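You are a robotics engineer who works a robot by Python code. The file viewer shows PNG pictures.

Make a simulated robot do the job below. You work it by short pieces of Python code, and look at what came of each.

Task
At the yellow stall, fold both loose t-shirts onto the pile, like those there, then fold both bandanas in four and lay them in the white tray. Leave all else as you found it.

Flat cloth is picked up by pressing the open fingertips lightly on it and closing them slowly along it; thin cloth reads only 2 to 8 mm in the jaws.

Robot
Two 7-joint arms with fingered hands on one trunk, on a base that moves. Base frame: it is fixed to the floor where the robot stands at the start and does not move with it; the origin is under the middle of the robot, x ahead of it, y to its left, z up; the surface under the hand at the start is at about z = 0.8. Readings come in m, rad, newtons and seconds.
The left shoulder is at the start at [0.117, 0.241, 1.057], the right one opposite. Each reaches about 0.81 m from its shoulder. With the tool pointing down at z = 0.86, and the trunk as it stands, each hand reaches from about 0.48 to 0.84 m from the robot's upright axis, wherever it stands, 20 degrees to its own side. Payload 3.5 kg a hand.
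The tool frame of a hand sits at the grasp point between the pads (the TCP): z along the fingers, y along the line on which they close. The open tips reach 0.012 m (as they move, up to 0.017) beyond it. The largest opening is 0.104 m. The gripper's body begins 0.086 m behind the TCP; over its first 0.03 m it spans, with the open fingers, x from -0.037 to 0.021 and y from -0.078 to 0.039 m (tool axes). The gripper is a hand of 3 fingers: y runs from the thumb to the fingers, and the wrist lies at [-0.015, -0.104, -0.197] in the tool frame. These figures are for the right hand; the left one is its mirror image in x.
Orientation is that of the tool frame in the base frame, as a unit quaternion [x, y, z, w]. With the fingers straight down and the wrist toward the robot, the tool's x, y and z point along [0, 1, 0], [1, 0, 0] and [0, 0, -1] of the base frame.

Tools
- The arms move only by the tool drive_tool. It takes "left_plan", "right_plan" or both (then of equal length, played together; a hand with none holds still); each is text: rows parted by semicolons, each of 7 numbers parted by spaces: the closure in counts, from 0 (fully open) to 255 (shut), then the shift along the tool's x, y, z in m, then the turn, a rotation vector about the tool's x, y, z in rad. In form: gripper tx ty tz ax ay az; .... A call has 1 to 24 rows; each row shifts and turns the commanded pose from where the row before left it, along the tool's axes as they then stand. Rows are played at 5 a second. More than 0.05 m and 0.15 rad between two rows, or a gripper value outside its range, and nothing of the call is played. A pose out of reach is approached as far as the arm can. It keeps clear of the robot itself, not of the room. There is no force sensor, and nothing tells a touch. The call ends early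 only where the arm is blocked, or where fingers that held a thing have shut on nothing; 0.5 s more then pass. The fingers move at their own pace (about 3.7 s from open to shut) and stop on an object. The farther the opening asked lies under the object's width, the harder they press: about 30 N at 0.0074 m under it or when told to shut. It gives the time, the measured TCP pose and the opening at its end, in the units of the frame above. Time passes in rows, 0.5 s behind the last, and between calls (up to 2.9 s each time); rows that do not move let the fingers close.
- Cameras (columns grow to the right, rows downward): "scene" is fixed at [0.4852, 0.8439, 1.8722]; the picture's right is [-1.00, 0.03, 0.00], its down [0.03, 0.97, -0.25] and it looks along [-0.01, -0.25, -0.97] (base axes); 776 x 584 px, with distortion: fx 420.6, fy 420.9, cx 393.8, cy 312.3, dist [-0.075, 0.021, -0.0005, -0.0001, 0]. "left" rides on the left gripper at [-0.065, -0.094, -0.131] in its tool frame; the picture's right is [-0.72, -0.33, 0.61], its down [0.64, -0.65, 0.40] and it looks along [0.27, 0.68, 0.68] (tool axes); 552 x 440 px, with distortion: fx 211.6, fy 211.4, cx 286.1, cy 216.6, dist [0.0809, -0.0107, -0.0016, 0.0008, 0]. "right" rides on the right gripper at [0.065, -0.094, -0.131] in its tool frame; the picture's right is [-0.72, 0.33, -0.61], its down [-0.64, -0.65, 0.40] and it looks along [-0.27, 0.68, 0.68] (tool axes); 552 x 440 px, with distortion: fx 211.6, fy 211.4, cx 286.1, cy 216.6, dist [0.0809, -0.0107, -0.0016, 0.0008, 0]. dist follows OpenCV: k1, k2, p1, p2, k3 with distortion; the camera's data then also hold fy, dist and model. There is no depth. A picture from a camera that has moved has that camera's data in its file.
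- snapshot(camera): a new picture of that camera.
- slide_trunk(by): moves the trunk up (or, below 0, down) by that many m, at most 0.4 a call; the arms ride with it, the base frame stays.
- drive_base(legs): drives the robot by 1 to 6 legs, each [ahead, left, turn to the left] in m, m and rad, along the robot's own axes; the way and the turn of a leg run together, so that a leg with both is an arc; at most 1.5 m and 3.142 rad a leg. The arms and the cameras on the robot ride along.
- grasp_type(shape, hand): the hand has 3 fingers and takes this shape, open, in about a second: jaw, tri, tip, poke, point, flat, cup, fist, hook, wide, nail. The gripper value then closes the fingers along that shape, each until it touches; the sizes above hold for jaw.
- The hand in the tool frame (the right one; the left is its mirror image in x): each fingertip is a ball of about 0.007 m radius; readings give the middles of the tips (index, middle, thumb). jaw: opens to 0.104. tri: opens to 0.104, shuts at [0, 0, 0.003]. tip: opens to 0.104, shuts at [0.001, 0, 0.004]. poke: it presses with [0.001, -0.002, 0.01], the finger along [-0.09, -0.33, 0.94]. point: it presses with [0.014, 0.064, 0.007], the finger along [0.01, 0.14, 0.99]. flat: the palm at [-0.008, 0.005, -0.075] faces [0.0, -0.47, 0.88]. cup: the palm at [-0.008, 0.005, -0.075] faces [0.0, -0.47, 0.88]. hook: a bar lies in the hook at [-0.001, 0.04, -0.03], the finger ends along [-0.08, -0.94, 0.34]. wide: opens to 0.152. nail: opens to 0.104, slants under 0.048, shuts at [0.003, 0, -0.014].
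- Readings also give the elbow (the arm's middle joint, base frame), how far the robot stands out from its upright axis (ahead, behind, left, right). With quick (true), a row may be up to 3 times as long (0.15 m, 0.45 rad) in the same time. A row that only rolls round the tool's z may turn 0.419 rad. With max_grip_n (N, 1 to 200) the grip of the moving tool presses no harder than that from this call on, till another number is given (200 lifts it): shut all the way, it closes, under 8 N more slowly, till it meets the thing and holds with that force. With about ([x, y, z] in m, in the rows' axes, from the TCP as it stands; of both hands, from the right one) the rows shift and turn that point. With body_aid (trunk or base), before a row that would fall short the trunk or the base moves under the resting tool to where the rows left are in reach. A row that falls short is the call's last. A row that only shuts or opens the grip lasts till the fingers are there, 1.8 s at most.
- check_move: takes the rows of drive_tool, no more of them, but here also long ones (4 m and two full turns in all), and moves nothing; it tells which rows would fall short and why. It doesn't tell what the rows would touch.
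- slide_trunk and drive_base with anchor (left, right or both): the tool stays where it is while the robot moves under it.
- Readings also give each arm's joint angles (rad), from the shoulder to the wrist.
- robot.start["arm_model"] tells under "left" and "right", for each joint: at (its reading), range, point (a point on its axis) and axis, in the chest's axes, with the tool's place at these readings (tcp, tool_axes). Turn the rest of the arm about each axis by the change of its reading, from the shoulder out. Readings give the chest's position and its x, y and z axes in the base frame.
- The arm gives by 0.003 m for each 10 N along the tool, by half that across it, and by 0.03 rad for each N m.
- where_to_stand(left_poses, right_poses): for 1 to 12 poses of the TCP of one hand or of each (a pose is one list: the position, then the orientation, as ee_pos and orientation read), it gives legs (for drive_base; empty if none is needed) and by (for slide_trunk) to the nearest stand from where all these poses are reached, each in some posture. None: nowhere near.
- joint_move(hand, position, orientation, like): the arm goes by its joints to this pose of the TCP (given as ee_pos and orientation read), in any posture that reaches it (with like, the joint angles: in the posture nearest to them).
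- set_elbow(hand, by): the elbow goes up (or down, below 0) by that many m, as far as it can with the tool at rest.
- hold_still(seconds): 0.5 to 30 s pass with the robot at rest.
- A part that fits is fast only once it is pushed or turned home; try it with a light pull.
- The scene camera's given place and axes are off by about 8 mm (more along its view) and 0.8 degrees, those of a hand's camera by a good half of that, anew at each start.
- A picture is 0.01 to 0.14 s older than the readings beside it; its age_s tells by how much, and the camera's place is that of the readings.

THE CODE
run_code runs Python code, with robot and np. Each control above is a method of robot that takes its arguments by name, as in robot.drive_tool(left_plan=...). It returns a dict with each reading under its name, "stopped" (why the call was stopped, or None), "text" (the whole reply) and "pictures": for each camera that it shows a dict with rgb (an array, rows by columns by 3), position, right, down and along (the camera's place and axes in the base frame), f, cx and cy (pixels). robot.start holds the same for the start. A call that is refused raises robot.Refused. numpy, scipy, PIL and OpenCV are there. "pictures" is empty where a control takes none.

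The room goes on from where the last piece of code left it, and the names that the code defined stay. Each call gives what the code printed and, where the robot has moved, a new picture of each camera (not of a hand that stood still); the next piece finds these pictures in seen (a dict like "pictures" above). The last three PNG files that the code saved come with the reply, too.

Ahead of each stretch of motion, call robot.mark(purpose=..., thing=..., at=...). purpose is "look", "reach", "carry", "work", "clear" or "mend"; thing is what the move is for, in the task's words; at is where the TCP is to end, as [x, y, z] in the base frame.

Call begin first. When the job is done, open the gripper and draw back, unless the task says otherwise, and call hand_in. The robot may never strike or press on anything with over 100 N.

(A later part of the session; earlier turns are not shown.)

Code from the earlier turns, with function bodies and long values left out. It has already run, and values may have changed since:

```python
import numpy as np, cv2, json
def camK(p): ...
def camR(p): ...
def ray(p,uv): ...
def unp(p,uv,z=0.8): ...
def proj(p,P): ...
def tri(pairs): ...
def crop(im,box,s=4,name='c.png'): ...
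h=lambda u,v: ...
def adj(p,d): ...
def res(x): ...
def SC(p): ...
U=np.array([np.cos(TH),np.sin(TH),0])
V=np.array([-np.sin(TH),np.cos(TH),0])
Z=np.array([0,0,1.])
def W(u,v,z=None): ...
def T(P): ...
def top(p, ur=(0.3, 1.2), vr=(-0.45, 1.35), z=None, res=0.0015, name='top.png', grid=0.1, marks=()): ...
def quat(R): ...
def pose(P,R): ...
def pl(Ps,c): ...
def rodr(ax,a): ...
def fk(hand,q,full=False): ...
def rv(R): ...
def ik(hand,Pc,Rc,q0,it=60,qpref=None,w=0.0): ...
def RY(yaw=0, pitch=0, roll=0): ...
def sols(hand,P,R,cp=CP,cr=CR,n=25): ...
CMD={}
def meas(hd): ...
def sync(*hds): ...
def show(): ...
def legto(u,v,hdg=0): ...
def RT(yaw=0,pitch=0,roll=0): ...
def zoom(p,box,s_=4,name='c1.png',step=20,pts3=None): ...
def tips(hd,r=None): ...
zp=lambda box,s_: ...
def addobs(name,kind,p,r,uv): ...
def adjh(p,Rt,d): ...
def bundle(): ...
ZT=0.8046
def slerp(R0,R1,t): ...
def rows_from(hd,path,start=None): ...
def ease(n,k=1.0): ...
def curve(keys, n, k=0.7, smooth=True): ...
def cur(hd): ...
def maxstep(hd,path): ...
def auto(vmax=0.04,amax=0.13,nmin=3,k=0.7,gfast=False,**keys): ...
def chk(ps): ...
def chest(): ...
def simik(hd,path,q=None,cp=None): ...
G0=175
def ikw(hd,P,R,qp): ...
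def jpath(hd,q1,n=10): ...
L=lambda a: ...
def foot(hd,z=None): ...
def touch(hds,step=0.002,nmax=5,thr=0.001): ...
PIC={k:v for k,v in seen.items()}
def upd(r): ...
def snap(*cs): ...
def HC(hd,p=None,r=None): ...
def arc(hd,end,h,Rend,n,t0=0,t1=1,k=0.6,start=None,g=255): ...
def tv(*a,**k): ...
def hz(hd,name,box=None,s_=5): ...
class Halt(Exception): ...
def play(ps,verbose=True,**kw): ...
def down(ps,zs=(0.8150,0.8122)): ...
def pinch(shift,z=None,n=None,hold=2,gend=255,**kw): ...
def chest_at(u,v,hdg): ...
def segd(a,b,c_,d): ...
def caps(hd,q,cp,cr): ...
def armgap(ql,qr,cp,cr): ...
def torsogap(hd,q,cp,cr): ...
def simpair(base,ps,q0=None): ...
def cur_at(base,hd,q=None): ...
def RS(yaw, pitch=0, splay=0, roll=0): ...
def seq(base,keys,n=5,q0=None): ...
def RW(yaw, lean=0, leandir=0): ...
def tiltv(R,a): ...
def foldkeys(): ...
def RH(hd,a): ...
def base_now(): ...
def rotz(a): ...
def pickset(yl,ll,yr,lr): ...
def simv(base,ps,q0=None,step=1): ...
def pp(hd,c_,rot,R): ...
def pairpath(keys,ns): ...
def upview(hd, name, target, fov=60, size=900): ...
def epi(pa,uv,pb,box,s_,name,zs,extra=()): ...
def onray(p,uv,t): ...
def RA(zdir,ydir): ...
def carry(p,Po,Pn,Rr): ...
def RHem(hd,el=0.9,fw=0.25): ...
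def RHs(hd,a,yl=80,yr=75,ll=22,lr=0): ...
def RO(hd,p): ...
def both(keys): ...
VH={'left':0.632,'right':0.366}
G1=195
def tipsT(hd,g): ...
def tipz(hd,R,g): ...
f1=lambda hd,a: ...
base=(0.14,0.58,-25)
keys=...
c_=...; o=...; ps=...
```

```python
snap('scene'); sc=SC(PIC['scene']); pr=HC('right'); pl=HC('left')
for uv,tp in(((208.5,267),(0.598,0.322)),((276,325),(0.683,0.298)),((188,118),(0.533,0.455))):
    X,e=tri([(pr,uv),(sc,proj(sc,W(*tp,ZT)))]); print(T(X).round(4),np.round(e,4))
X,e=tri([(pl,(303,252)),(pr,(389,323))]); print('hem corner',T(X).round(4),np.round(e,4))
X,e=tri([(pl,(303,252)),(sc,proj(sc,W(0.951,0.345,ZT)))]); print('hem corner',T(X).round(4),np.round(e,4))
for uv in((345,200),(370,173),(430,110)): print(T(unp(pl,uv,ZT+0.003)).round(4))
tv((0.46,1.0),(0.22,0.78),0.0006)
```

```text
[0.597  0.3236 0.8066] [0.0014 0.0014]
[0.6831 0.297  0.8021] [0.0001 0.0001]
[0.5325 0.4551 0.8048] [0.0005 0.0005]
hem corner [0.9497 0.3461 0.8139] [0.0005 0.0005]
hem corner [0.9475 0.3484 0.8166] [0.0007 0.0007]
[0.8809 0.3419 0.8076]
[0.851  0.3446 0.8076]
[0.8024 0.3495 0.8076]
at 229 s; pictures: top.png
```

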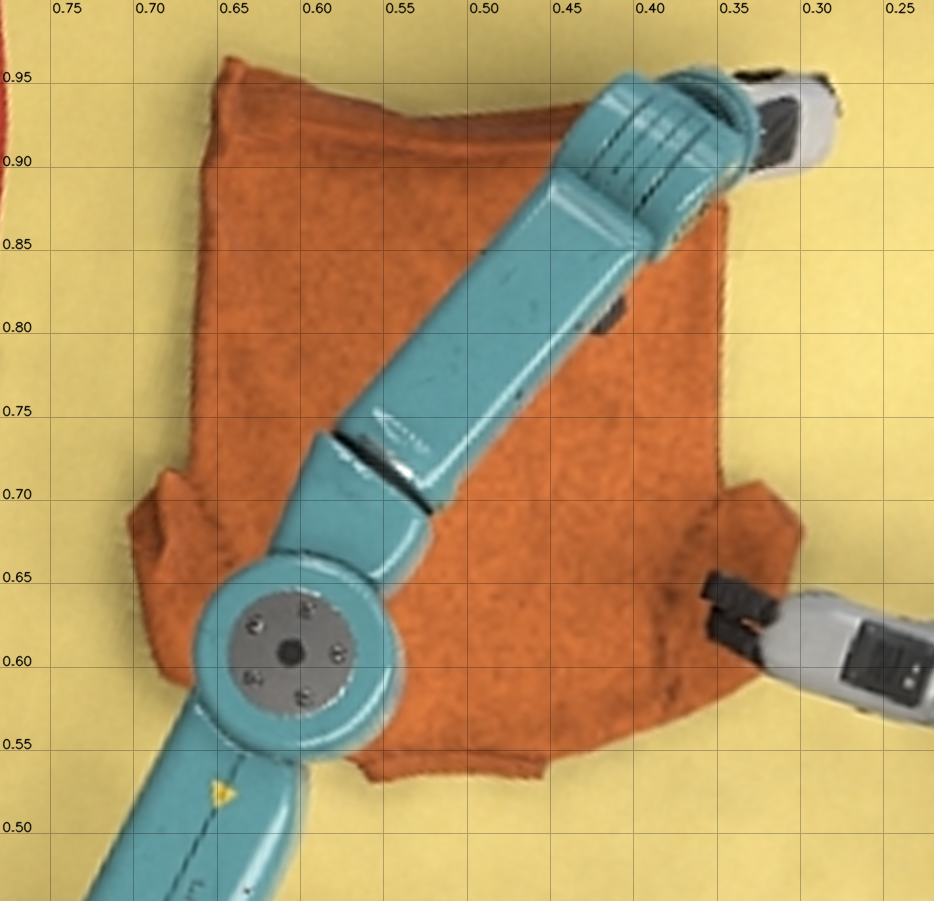

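```python
ps=auto(left=[(W(0.922,0.371,0.821),f1('left',1),G1)],right=[(W(0.632,0.338,0.821),f1('right',0),G0)],vmax=0.012,k=0.9)
for hd,zs in(('left',(0.8165,0.8133)),('right',(0.8165,0.8133))):
    P,R,g=ps[hd][-1]; ps[hd]+=[(np.r_[P[:2],z_],R,g) for z_ in zs]
r=play(ps)
robot.mark(purpose='work',thing='orange t-shirt, fold right side in',at=L(W(0.632,0.48,ZT+0.034)))
r=pinch({'left':-0.010,'right':0.012},z={'left':0.8126,'right':0.8126},max_grip_n=13)
A0={hd:CMD[hd] for hd in CMD}
END={'left':(W(0.922,0.458,ZT+0.030),0.034,f1('left',38)),'right':(W(0.632,0.478,ZT+0.034),0.055,f1('right',38))}
ps={hd:arc(hd,*END[hd],7,0,0.45) for hd in END}
r=play(ps); hz('left','c1.png',(170,110,460,380),3); hz('right','c2.png',(130,110,420,380),3)
```

```text
t 230.0 stopped None base uv [0.14 0.58] hdg -24.4 chest [0.228 0.538 1.061]
left uvz [0.922  0.3707 0.8149] err [-0.  -0.3  1.6] rot 0.3 w 0.0251 elbow [0.63 0.66 1.01] q [ 1.66  0.2  -1.3   0.57  1.52 -0.78 -0.95] tips [[-0.0063, 0.0187, 0.0038], [0.0105, 0.0188, 0.0041], [0.0009, -0.0201, 0.0025]]
right uvz [0.6321 0.3388 0.8142] err [0.1 0.8 0.9] rot 0.3 w 0.0308 elbow [0.35 0.08 1.03] q [ 1.77  0.52 -1.63  1.61  1.85 -0.83 -0.79] tips [[0.0064, 0.0245, 0.0043], [-0.0117, 0.0238, 0.004], [-0.0002, -0.024, 0.003]]
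t 233.0 stopped None base uv [0.14 0.58] hdg -24.4 chest [0.227 0.538 1.061]
left uvz [0.9208 0.3805 0.815 ] err [-0.4 -0.4  2.4] rot 0.3 w 0.0059 elbow [0.63 0.67 1.01] q [ 1.66  0.26 -1.31  0.66  1.5  -0.78 -0.9 ] tips [[-0.006, 0.0097, 0.0035], [0.0109, 0.0061, 0.0022], [-0.0015, -0.0038, 0.0013]]
right uvz [0.6358 0.35   0.8132] err [0.2 0.6 0.6] rot 0.3 w 0.0114 elbow [0.35 0.09 1.03] q [ 1.76  0.48 -1.63  1.59  1.83 -0.82 -0.77] tips [[0.0064, 0.0103, 0.0032], [-0.0105, 0.0106, 0.0018], [0.0009, -0.0066, 0.0012]]
t 235.5 stopped None base uv [0.14 0.58] hdg -24.4 chest [0.228 0.538 1.062]
left uvz [0.9212 0.4141 0.8559] err [-0.3 -0.5  0.1] rot 0.1 w 0.0013 elbow [0.64 0.76 0.99] q [ 1.57  0.54 -1.2   1.01  1.68 -0.64 -0.92] tips [[-0.0057, 0.01, 0.004], [0.0113, 0.0032, 0.0018], [-0.0006, -0.003, 0.0005]]
right uvz [0.6345 0.4053 0.8785] err [ 0.4 -0.1  0.2] rot 0.2 w 0.011 elbow [0.4  0.15 1.12] q [ 2.07  0.22 -1.73  1.62  1.7  -0.99 -0.39] tips [[0.0064, 0.0103, 0.0032], [-0.0095, 0.0094, 0.0023], [0.0009, -0.0066, 0.0012]]
at 236 s; pictures: scene, right, left, c1.png, c2.png
```

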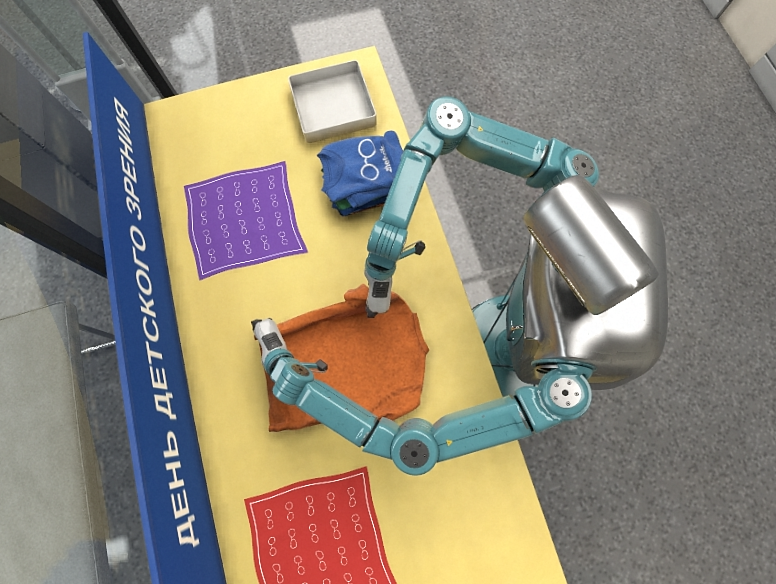

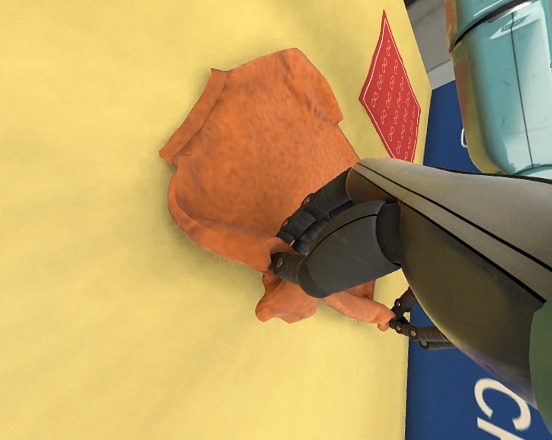

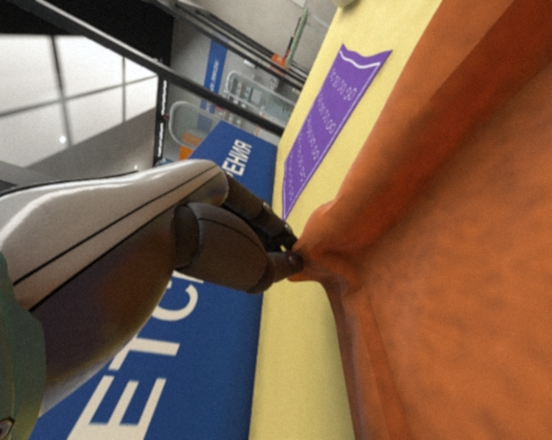

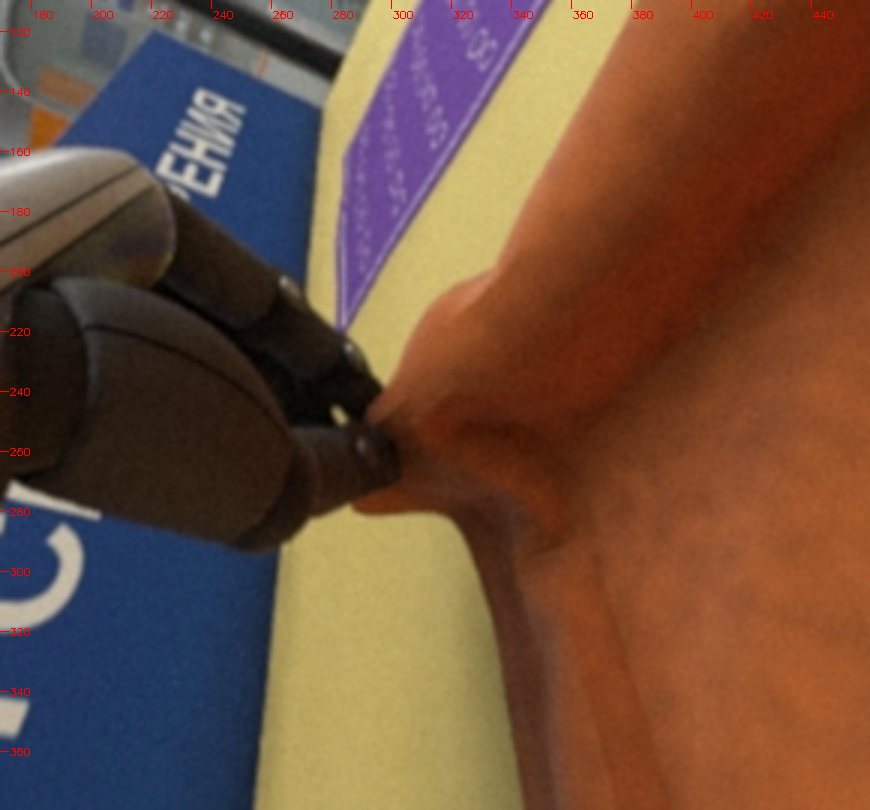

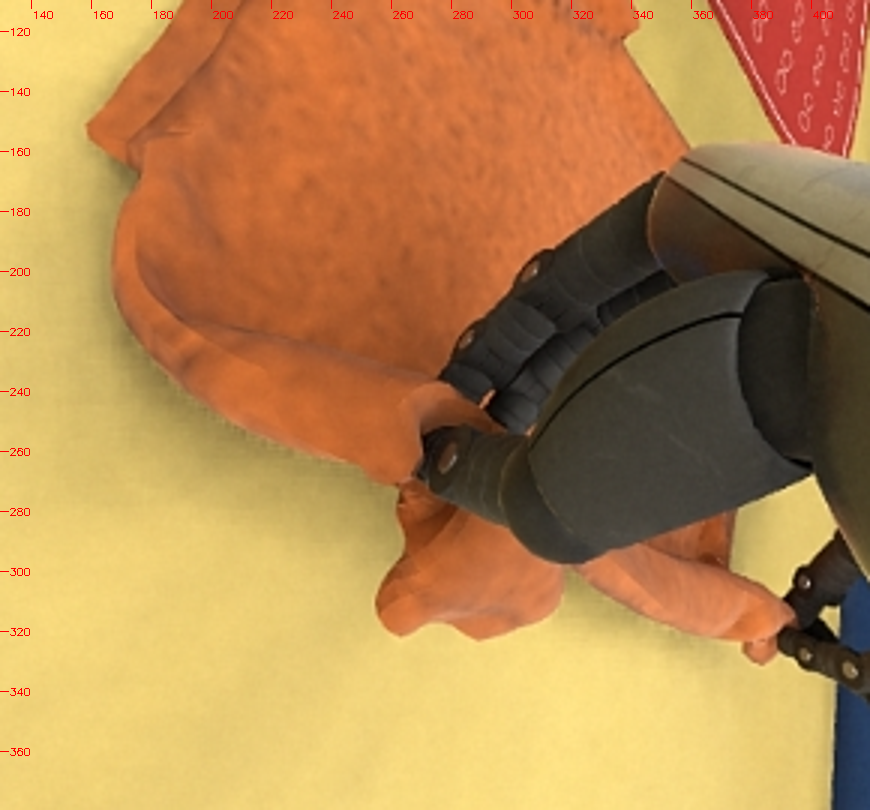

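```python
ps={hd:arc(hd,*END[hd],8,0.45,1,start=A0[hd]) for hd in END}
c_=chk(ps);print(c_,[maxstep(hd,ps[hd]) for hd in ps],simpair(base_now(),ps)[0])
if 'short' not in c_:
    r=play(ps); tv((0.46,1.0),(0.22,0.78),0.0006); hz('left','c1.png',(200,0,552,400),2); hz('right','c2.png',(60,60,420,400),3)
```

```text
every row is in reach [(np.float64(0.008812691158563318), np.float64(0.05853454448286341)), (np.float64(0.015084312967134425), np.float64(0.06011655919861692))] {'eL': 0.0002, 'eR': 0.0002, 'gap': 0.137, 'low': 0.027, 'mar': 0.18, 'tg': 0.127, 'dq': 0.1}
t 237.6 stopped None base uv [0.14 0.58] hdg -24.4 chest [0.228 0.538 1.06 ]
left uvz [0.9222 0.4581 0.8344] err [ 0.2  0.1 -0.2] rot 0.3 w 0.0013 elbow [0.61 0.8  0.92] q [ 1.2   0.61 -0.77  1.05  2.09 -0.59 -1.47] tips [[-0.0057, 0.01, 0.004], [0.0113, 0.0032, 0.0018], [-0.0006, -0.003, 0.0005]]
right uvz [0.6328 0.479  0.8393] err [0.8 1.  0.7] rot 0.2 w 0.011 elbow [0.44 0.27 1.09] q [ 2.   -0.21 -1.73  1.4   1.43 -1.3  -0.2 ] tips [[0.0064, 0.0103, 0.0032], [-0.0095, 0.0094, 0.0023], [0.0009, -0.0066, 0.0012]]
at 238 s; pictures: scene, right, left, top.png, c1.png, c2.png
```

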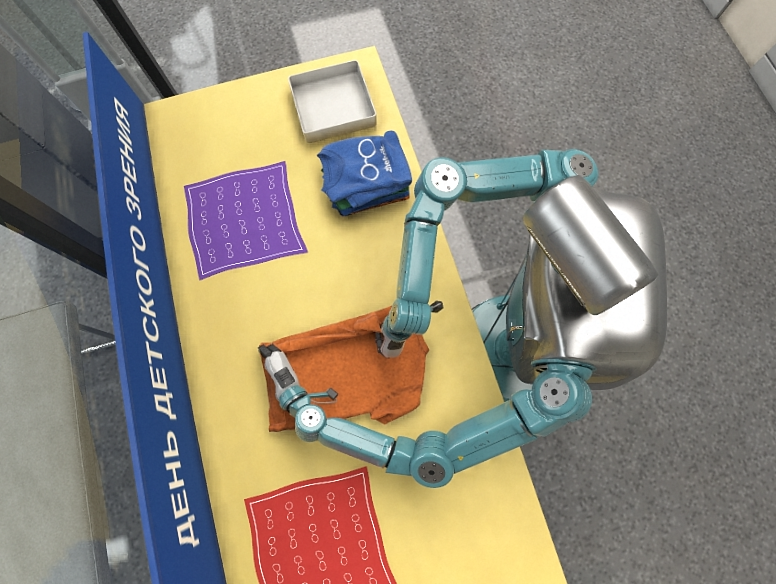

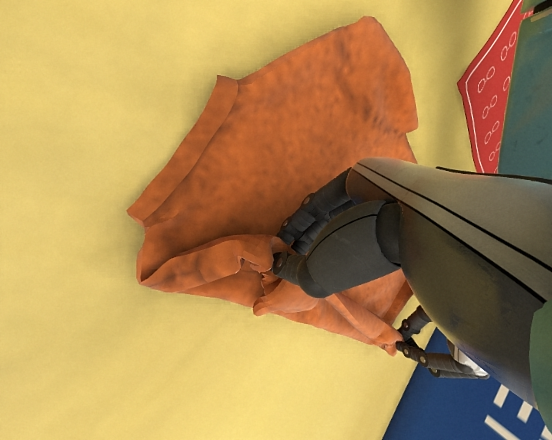

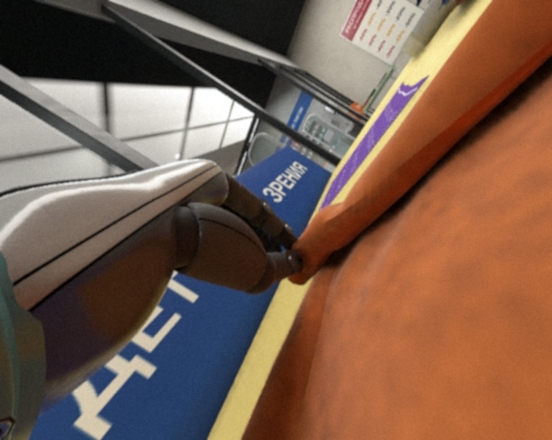

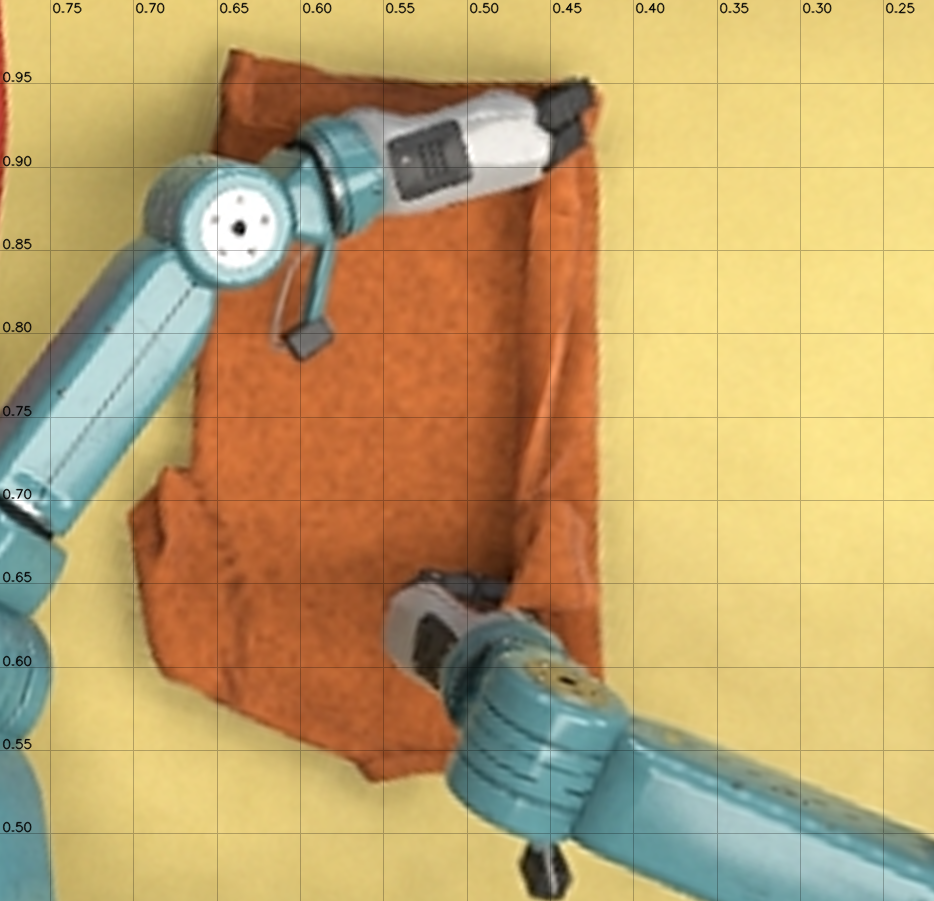

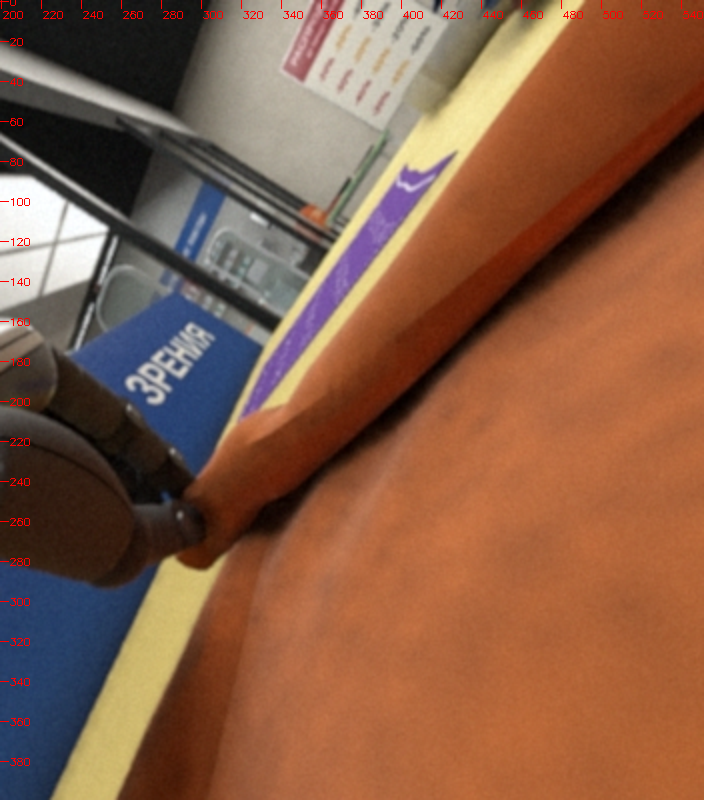

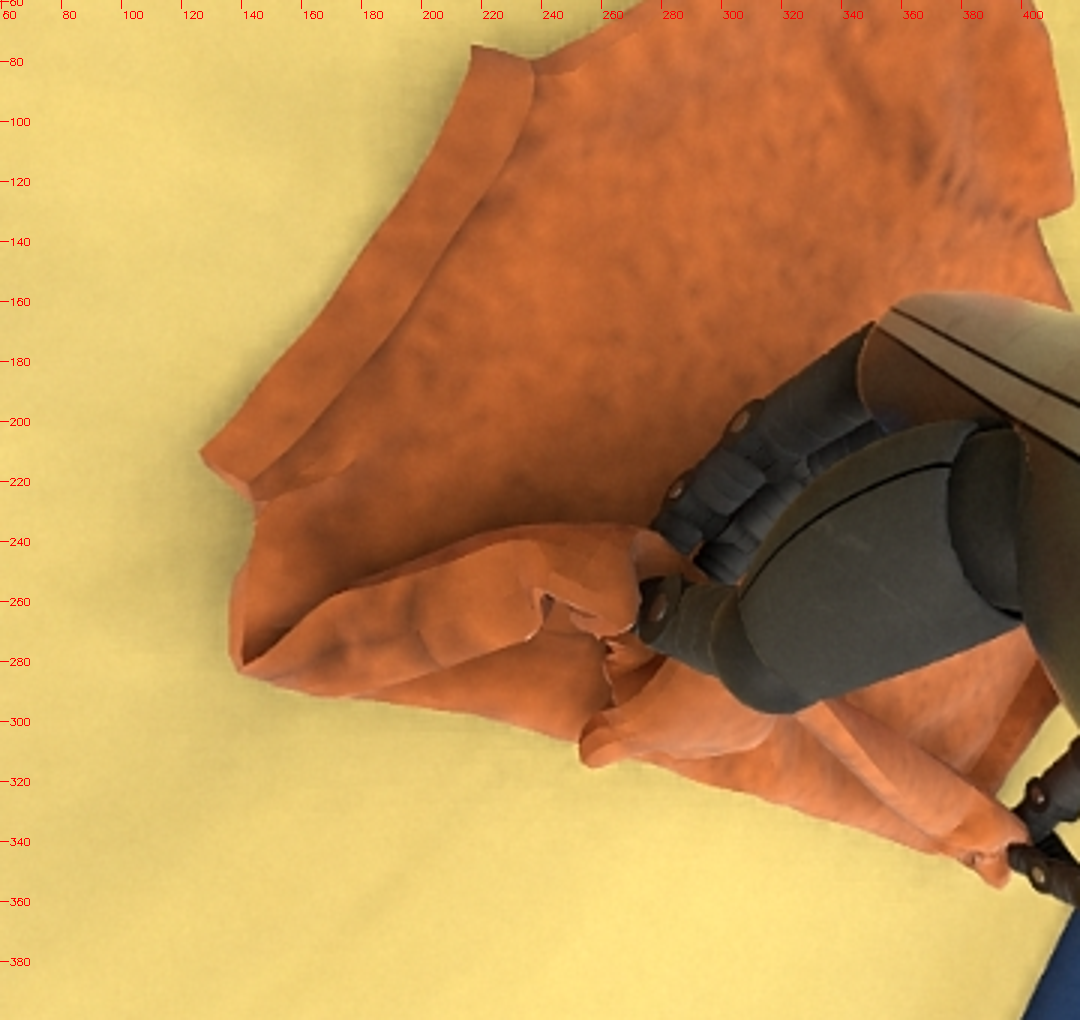

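```python
robot.mark(purpose='clear',thing='orange t-shirt',at=L(W(0.632,0.55,ZT+0.07)))
ps={}
for hd,sg,dv,zs in(('left',1,0.006,0.024),('right',-1,0.002,0.028)):
    P,R=CMD[hd]; P1_=P+dv*V-0.006*Z; p=[(P+(P1_-P)*0.5,R,255),(P1_,R,255)]
    for i in range(1,6): p.append((P1_+sg*R[:,1]*0.0015*i,R,255-18*i))
    Pe=p[-1][0]; u_,v_,_=T(Pe)
    p+=curve([p[-1],(W(u_,v_-0.004,ZT+zs+0.006),f1(hd,10),160),(W(u_,v_+0.025,ZT+zs),f1(hd,-5),160),(W(u_,v_+0.062,ZT+zs+0.003),f1(hd,-10),160),(W(u_-0.01,v_+0.078,ZT+0.075),f1(hd,-5),160)],15,k=0.3)
    ps[hd]=p
c_=chk(ps);print(c_,[maxstep(hd,ps[hd]) for hd in ps],simpair(base_now(),ps)[0])
if 'short' not in c_:
    r=play(ps); tv((0.46,1.0),(0.27,0.78),0.0006); hz('right','c2.png',(60,60,440,420),3)
```

```text
every row is in reach [(np.float64(0.022429179639178898), np.float64(0.08162583057953056)), (np.float64(0.02358393351625478), np.float64(0.0806634284155672))] {'eL': 0.0, 'eR': 0.0003, 'gap': 0.137, 'low': 0.021, 'mar': 0.2, 'tg': 0.145, 'dq': 0.09}
t 242.7 stopped None base uv [0.14 0.58] hdg -24.4 chest [0.228 0.538 1.06 ]
left uvz [0.9124 0.5363 0.8796] err [-0.2  0.1  0. ] rot 0.1 w 0.0376 elbow [0.64 0.82 1.04] q [ 1.77  0.76 -1.37  1.23  1.53 -0.98 -0.78] tips [[-0.0052, 0.0264, 0.0038], [0.0108, 0.0264, 0.0041], [-0.0001, -0.0272, 0.0024]]
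right uvz [0.6201 0.5525 0.88  ] err [0.4 0.4 0.4] rot 0.5 w 0.0391 elbow [0.42 0.2  1.01] q [ 1.67  0.05 -1.36  1.64  1.38 -0.98 -0.16] tips [[0.0061, 0.0265, 0.004], [-0.0106, 0.0261, 0.0047], [0.0002, -0.0267, 0.0026]]
at 243 s; pictures: scene, right, left, top.png, c2.png
```

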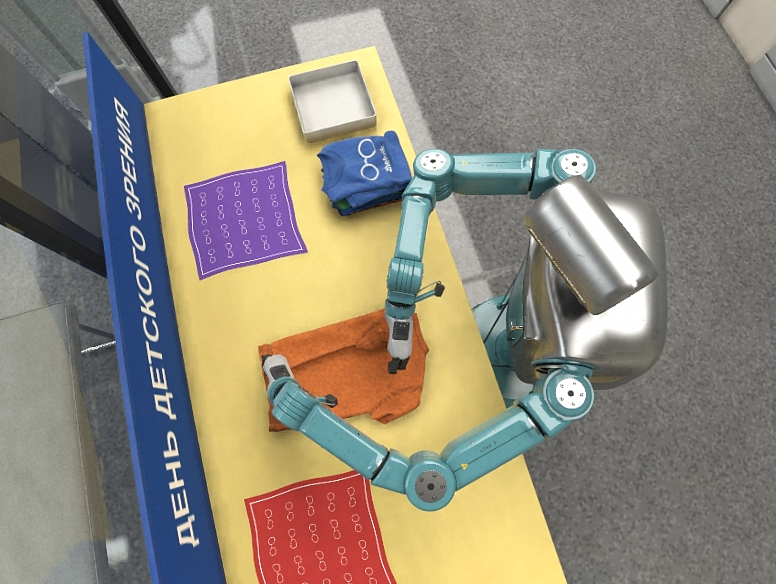

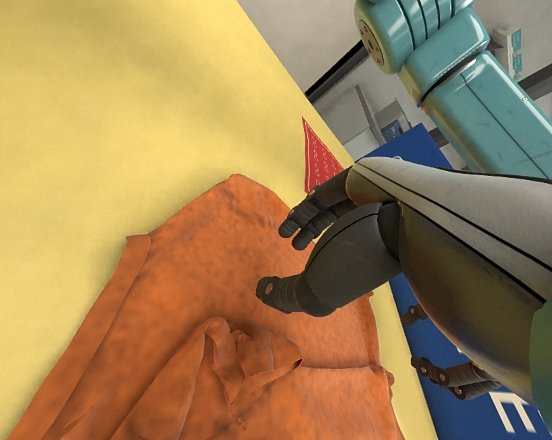

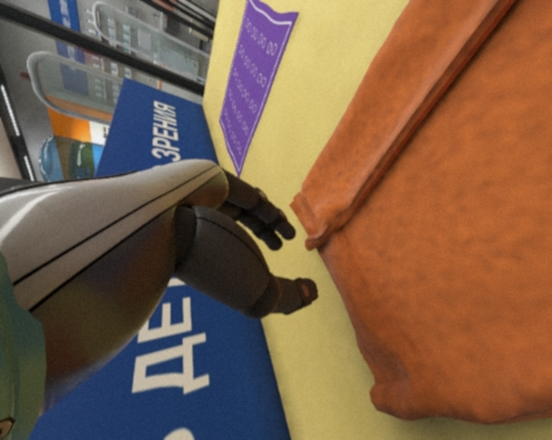

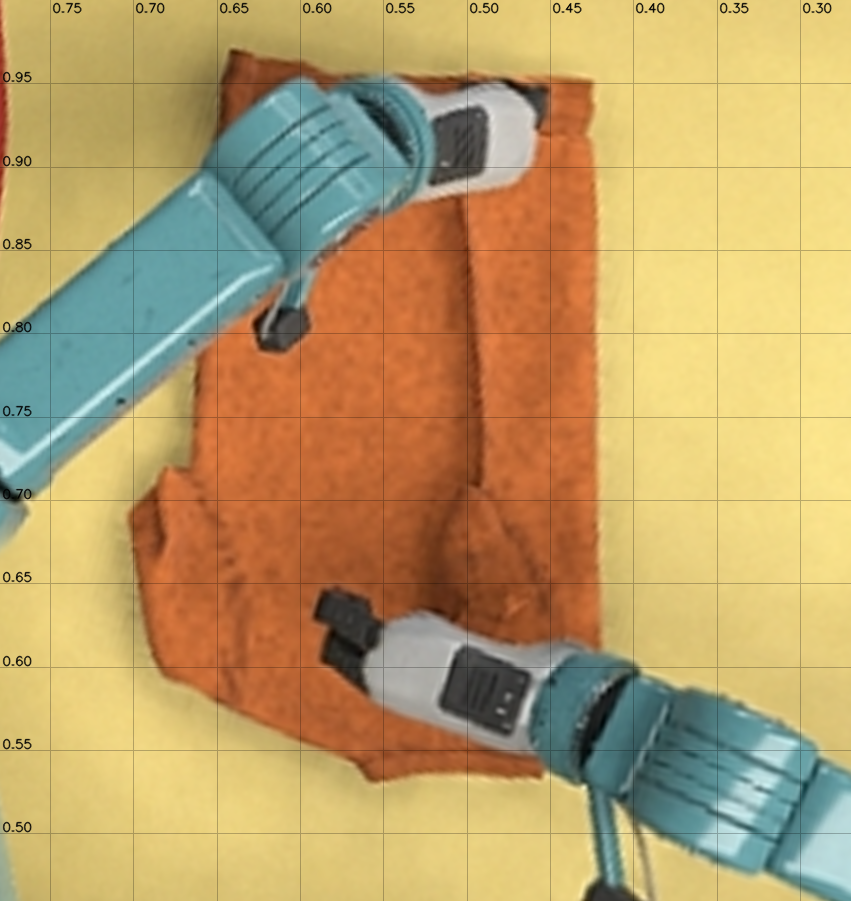

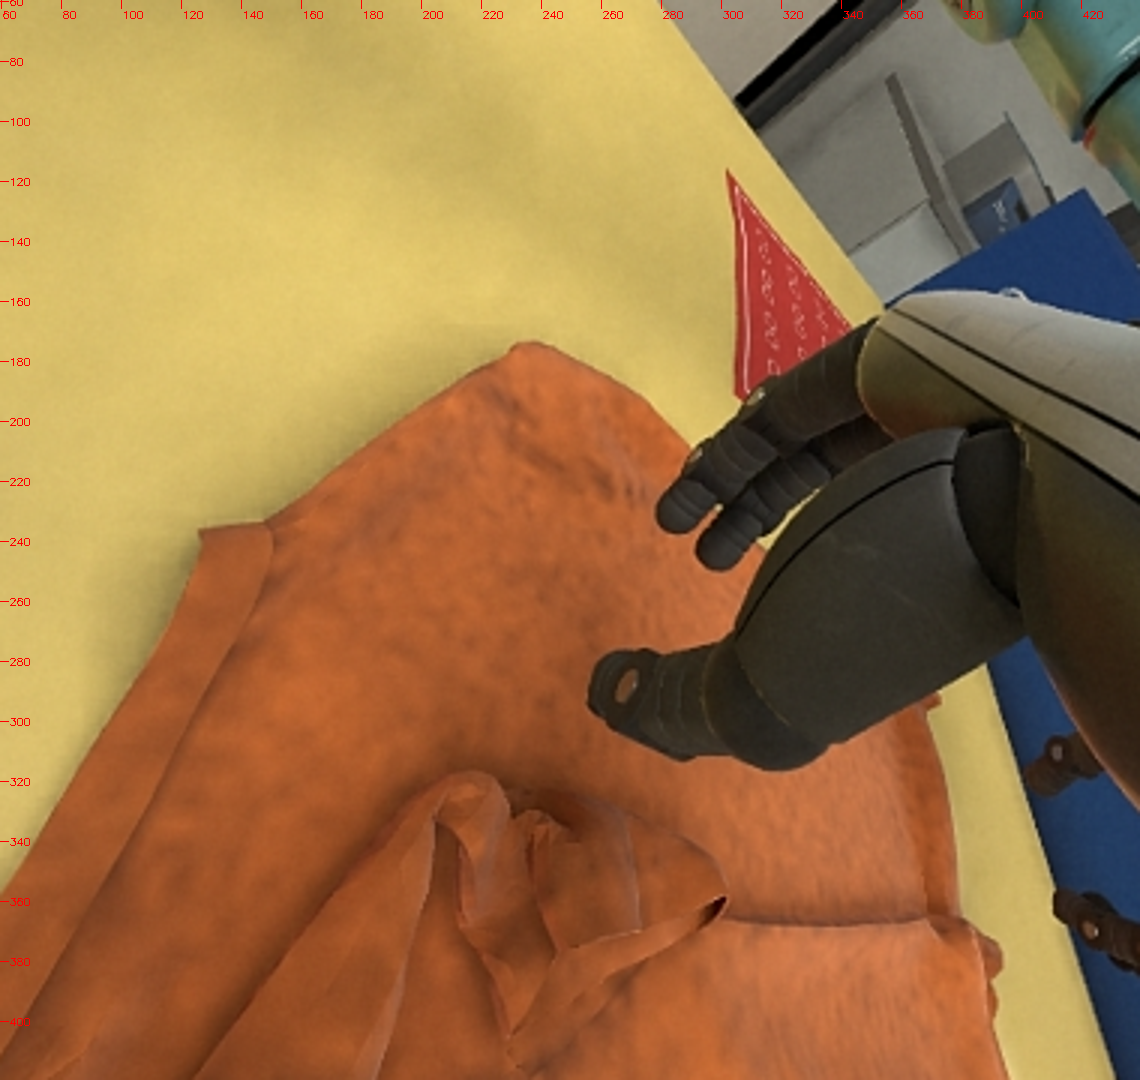

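```python
snap('scene','right','left'); sc=SC(PIC['scene']); pr=HC('right'); pl=HC('left')
VR=upview('right','c1.png',W(0.64,0.49,0.82),fov=55,size=900)
zoom(sc,(345,305,415,375),12,'c2.png',step=10)
VL=upview('left','c3.png',W(0.66,0.49,0.82),fov=60,size=700)
print(T(pr['position']).round(3),T(pl['position']).round(3))
```

```text
[0.508 0.474 0.986] [0.794 0.615 0.977]
at 243 s; pictures: c1.png, c2.png, c3.png
```

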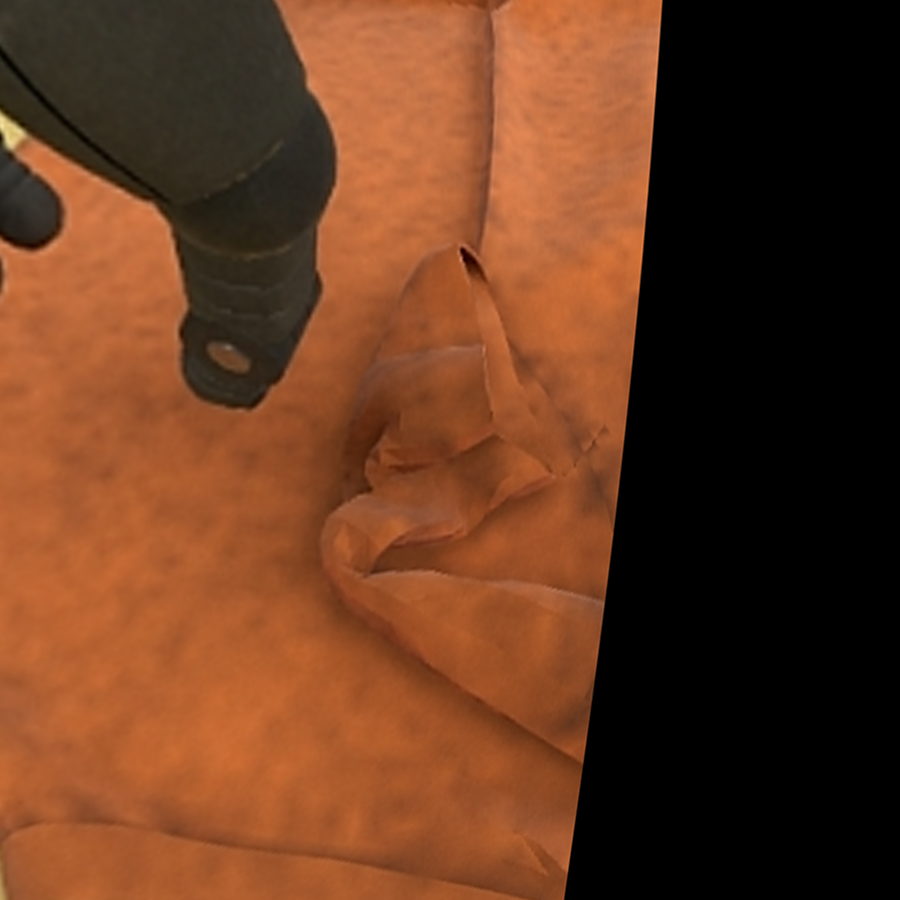

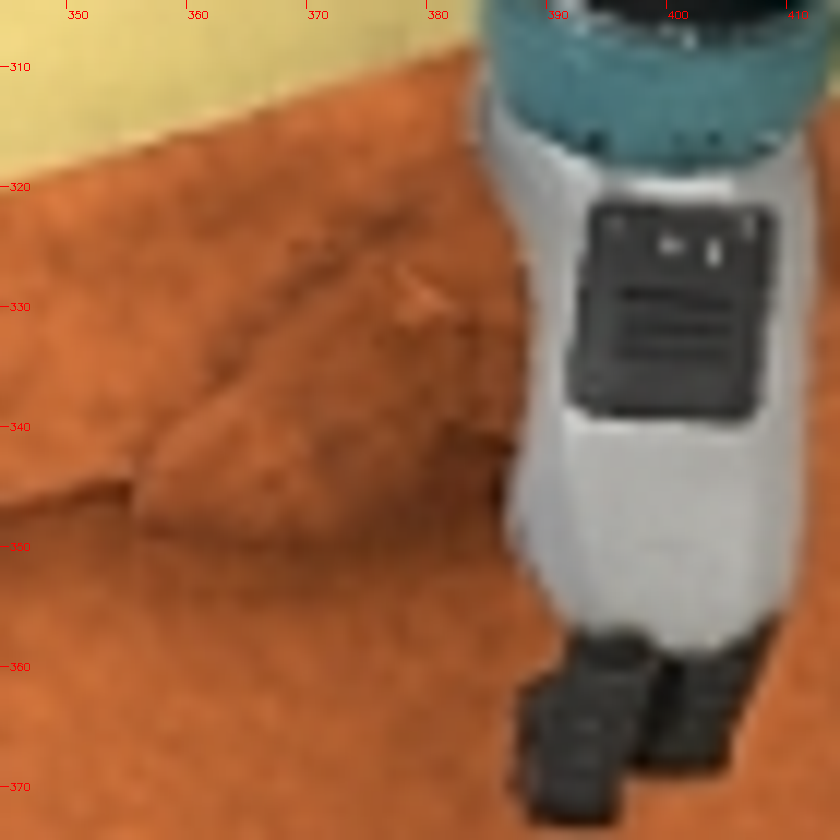

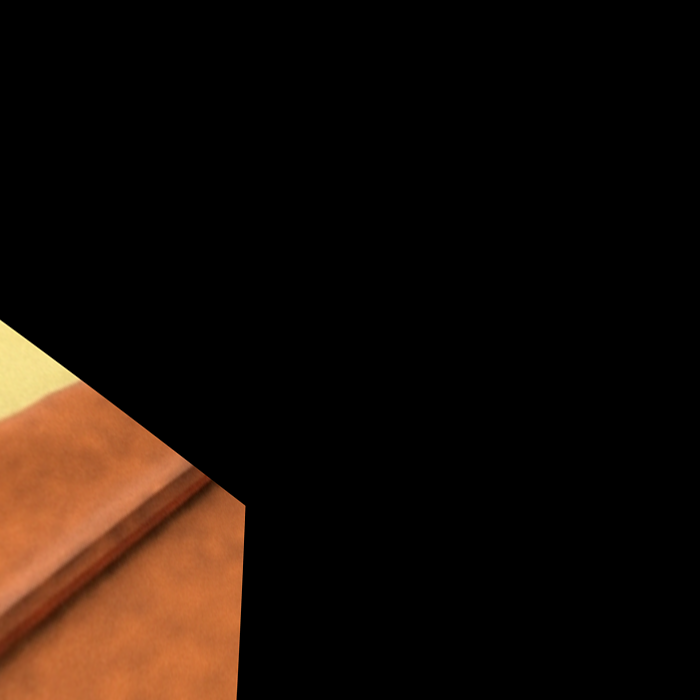

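```python
z_=zp((345,305,415,375),12)
for a,b in(((462,247),(135,500)),((552,476),(385,255)),((497,436),(390,320)),((380,455),(455,420))):
    X,e=tri([(VR,a),(sc,z_(*b))]); print(T(X).round(4),np.round(e,4))
for a in((325,540),(552,476),(600,602),(580,760)): print(T(unp(VR,a,0.82)).round(3))
```

```text
[0.708  0.4976 0.8271] [0.0028 0.0028]
[0.6418 0.4626 0.8119] [0.0016 0.0016]
[0.645  0.4779 0.8214] [0.0009 0.0009]
[0.6367 0.5041 0.8212] [0.0027 0.0027]
[0.61  0.515 0.82 ]
[0.635 0.465 0.82 ]
[0.602 0.453 0.82 ]
[0.568 0.456 0.82 ]
at 243 s; pictures: none, as the robot has not moved
```

```python
def tiltm(R,a): return tiltv(R,-a)
f2=lambda hd,a: tiltm(RW(85,24,0),a) if hd=='right' else tiltm(RW(-72,10,0),a)
def simanchor(b0,b1,poses,q0,n=14):
    q=dict(q0); agg=None
    for t in np.linspace(0,1,n+1)[1:]:
        b=tuple(np.array(b0)*(1-t)+np.array(b1)*t)
        o,q=simpair(b,{hd:[poses[hd]] for hd in poses},q0=q)
        agg=o if agg is None else {k:(max if k in('eL','eR','dq') else min)(agg[k],o[k]) for k in o}
    return agg,q
b1=(0.14,0.434,25)
for tl,tr in (((0.66,0.70),(0.82,0.50)),((0.65,0.69),(0.84,0.52))):
    ps=auto(left=[(W(0.81,0.68,ZT+0.09),RW(-78,18,0),G0),(W(*tl,ZT+0.08),f2('left',0),G0)],right=[(W(0.70,0.48,ZT+0.085),RW(74,16,0),G1),(W(*tr,ZT+0.08),RW(75,24,0),G1)])
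    o,q=simpair(base_now(),ps); print(o,chk(ps),len(ps['left']))
    o,q=simanchor(base_now(),b1,{hd:ps[hd][-1] for hd in ps},q); print(o)
    keys={'right':[(W(0.925,0.627,ZT+0.045),f2('right',0),255),(W(0.925,0.627,ZT+0.01),f2('right',0),255),(W(0.925,0.59,ZT+0.05),f2('right',20),255),(W(0.925,0.56,ZT+0.03),f2('right',38),255),(W(0.925,0.56,ZT+0.025),f2('right',5),255),(W(0.925,0.49,ZT+0.025),f2('right',-8),255)],
      'left':[(W(0.63,0.668,ZT+0.045),f2('left',0),255),(W(0.63,0.668,ZT+0.01),f2('left',0),255),(W(0.63,0.59,ZT+0.08),f2('left',20),255),(W(0.63,0.535,ZT+0.03),f2('left',38),255),(W(0.63,0.535,ZT+0.03),f2('left',5),255),(W(0.63,0.46,ZT+0.03),f2('left',-8),255)]}
    print(simpair(b1,seq(b1,keys,q0=q),q0=q)[0])
```

```text
{'eL': 0.0002, 'eR': 0.0631, 'gap': 0.136, 'low': 0.143, 'mar': 0.02, 'tg': 0.139, 'dq': 0.25} right hand would fall short: row 11 (row 11: joint 2 at its end (1 is at the shoulder); short by 0.008 m and 0.0 rad; the last pose is in reach with the trunk moved by -0.05 m; with body_aid the robot looks for a place from which the rows are in reach) 11
{'eL': 0.0, 'eR': 0.0002, 'gap': 0.175, 'low': 0.144, 'mar': 0.14, 'tg': 0.156, 'dq': 0.36}
{'eL': 0.0001, 'eR': 0.0003, 'gap': 0.135, 'low': 0.027, 'mar': 0.2, 'tg': 0.149, 'dq': 0.34}
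{'eL': 0.0002, 'eR': 0.1453, 'gap': 0.127, 'low': 0.136, 'mar': 0.02, 'tg': 0.135, 'dq': 0.42} right hand would fall short: row 10, 11, 12 (row 10: joint 2 at its end (1 is at the shoulder); short by 0.007 m and 0.0 rad; the last pose is in reach with the trunk moved by -0.15 m; with body_aid the robot looks for a place from which the rows are in reach) 12
{'eL': 0.0, 'eR': 0.8369, 'gap': 0.08, 'low': 0.139, 'mar': 0.02, 'tg': 0.075, 'dq': 1.11}
{'eL': 0.0002, 'eR': 0.9872, 'gap': 0.064, 'low': 0.103, 'mar': 0.02, 'tg': 0.075, 'dq': 0.8}
at 243 s; pictures: scene
```

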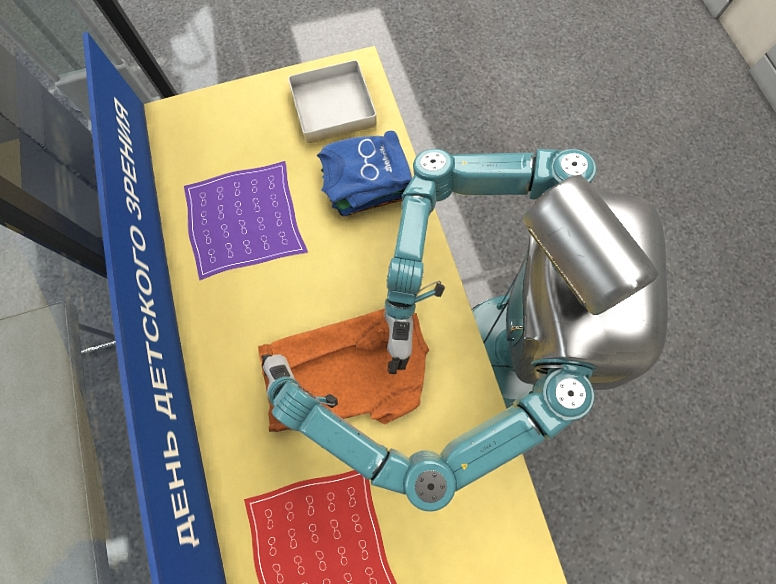

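```python
ps=auto(left=[(W(0.81,0.67,ZT+0.09),RW(-78,18,0),G0),(W(0.655,0.68,ZT+0.08),f2('left',0),G0)],right=[(W(0.69,0.49,ZT+0.08),RW(74,16,0),G1),(W(0.78,0.47,ZT+0.075),RW(75,24,0),G1)])
o,q=simpair(base_now(),ps); c_=chk(ps); print(o,c_,len(ps['left']))
o2,q=simanchor(base_now(),b1,{hd:ps[hd][-1] for hd in ps},q); print(o2)
if 'short' not in c_ and max(o['eR'],o2['eR'],o2['eL'])<0.003:
    robot.mark(purpose='reach',thing='orange t-shirt, left sleeve and hem corner',at=L(W(0.632,0.668,ZT+0.01)))
    r=play(ps,verbose=False)
    r=upd(robot.drive_base(legs=[legto(*b1)],anchor='both')); sync(); show()
    tv((0.46,1.0),(0.27,0.78),0.0006)
```

```text
{'eL': 0.0002, 'eR': 0.0002, 'gap': 0.128, 'low': 0.139, 'mar': 0.09, 'tg': 0.175, 'dq': 0.14} every row is in reach 11
{'eL': 0.0, 'eR': 0.0, 'gap': 0.165, 'low': 0.139, 'mar': 0.13, 'tg': 0.183, 'dq': 0.13}
t 252.6 stopped None base uv [0.139 0.43 ] hdg 24.0 chest [0.227 0.472 1.061]
left uvz [0.6585 0.6701 0.8842] err [0. 0. 0.] rot 0.0 w 0.0327 elbow [0.37 0.91 1.03] q [ 1.74  0.44 -1.35  1.48  1.79 -1.1  -0.77] tips [[-0.0064, 0.0229, 0.004], [0.0109, 0.0233, 0.0039], [0.0, -0.0238, 0.0034]]
right uvz [0.7807 0.4581 0.8801] err [0. 0. 0.] rot 0.0 w 0.0234 elbow [0.59 0.09 1.05] q [ 1.8   1.1  -1.52  2.02  1.11 -0.86  0.07] tips [[0.006, 0.0192, 0.0037], [-0.0113, 0.0205, 0.0044], [-0.0002, -0.0202, 0.0033]]
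at 253 s; pictures: scene, right, left, top.png
```

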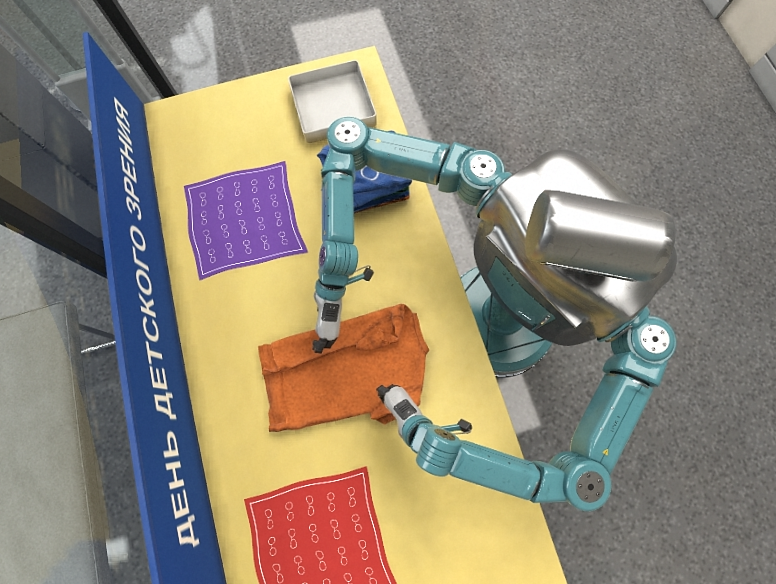

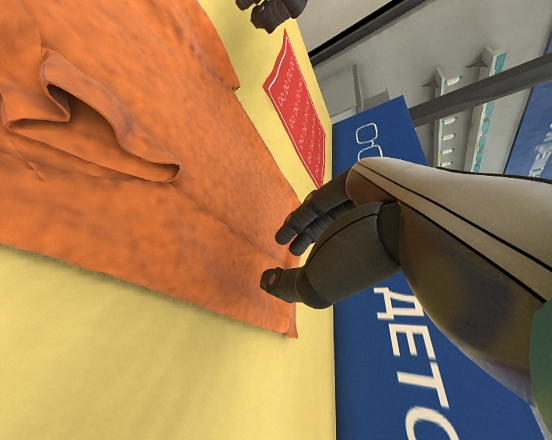

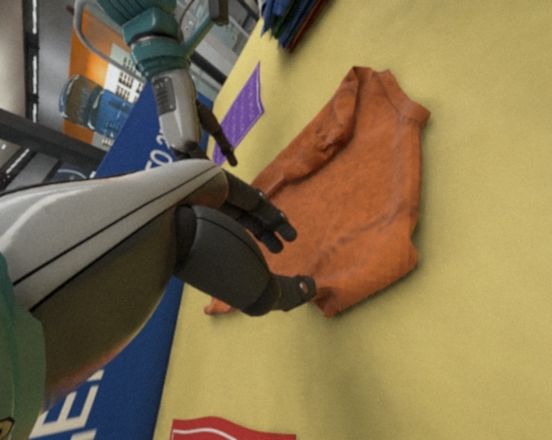

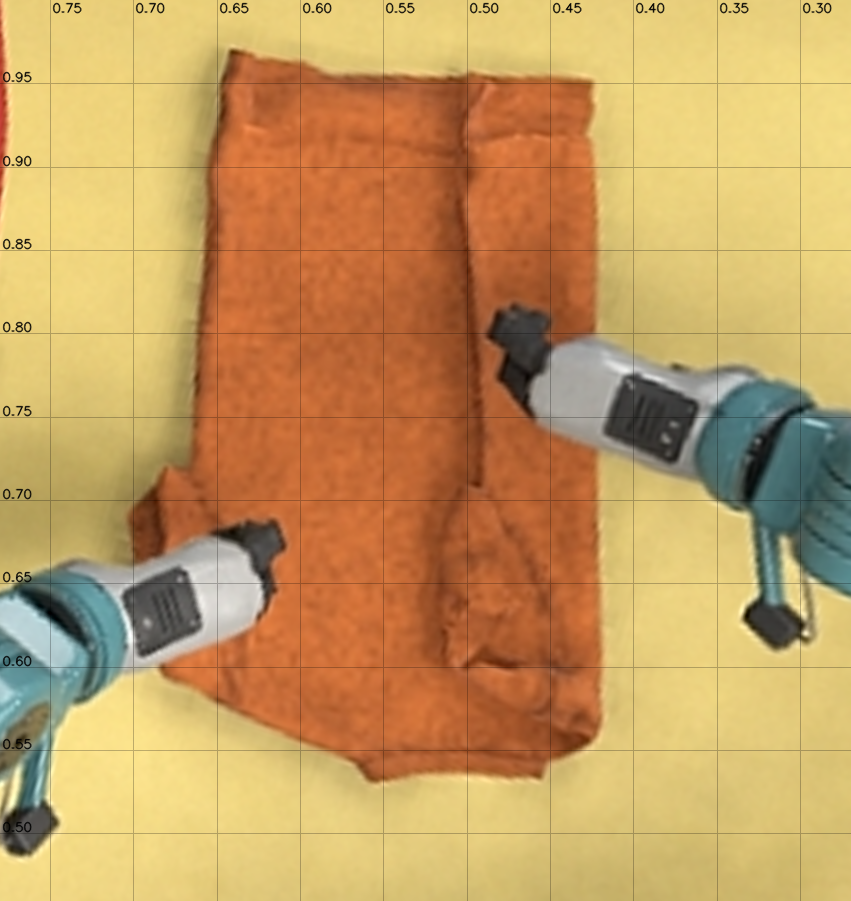

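```python
ps=auto(right=[(W(0.88,0.58,ZT+0.07),f2('right',0),G1),(W(0.918,0.627,ZT+0.042),f2('right',0),G1)],left=[(W(0.645,0.672,ZT+0.045),f2('left',0),G0)],vmax=0.035)
o,q=simpair(base_now(),ps); c_=chk(ps);print(o,c_,len(ps['left']))
if 'short' not in c_ and o['gap']>0.015:
    r=play(ps); snap('left','right')
    zoom(HC('right'),(130,110,420,380),3,'c1.png',pts3=np.r_[tips('right'),foot('right',ZT+0.005)])
    zoom(HC('left'),(170,110,460,380),3,'c2.png',pts3=np.r_[tips('left'),foot('left',ZT+0.007)])
    print(T(tips('left')).round(3),T(tips('right')).round(3))
```

```text
{'eL': 0.0001, 'eR': 0.0003, 'gap': 0.149, 'low': 0.112, 'mar': 0.54, 'tg': 0.214, 'dq': 0.21} every row is in reach 9
t 254.9 stopped None base uv [0.139 0.43 ] hdg 24.0 chest [0.227 0.472 1.061]
left uvz [0.6451 0.6722 0.8497] err [0.1 0.2 0.1] rot 0.3 w 0.0327 elbow [0.35 0.92 1.01] q [ 1.67  0.48 -1.37  1.56  1.74 -1.04 -0.76] tips [[-0.0064, 0.0229, 0.004], [0.0109, 0.0233, 0.0039], [0.0, -0.0238, 0.0034]]
right uvz [0.9176 0.6272 0.8465] err [-0.4  0.2 -0.1] rot 0.1 w 0.0234 elbow [0.63 0.33 1.03] q [ 1.75  0.26 -1.41  0.69  1.58 -0.81 -0.86] tips [[0.006, 0.0192, 0.0037], [-0.0113, 0.0205, 0.0044], [-0.0002, -0.0202, 0.0033]]
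[[0.647 0.648 0.846]
 [0.663 0.653 0.849]
 [0.639 0.695 0.845]] [[0.915 0.647 0.841]
 [0.931 0.647 0.848]
 [0.917 0.607 0.843]]
at 255 s; pictures: scene, right, left, c1.png, c2.png
```

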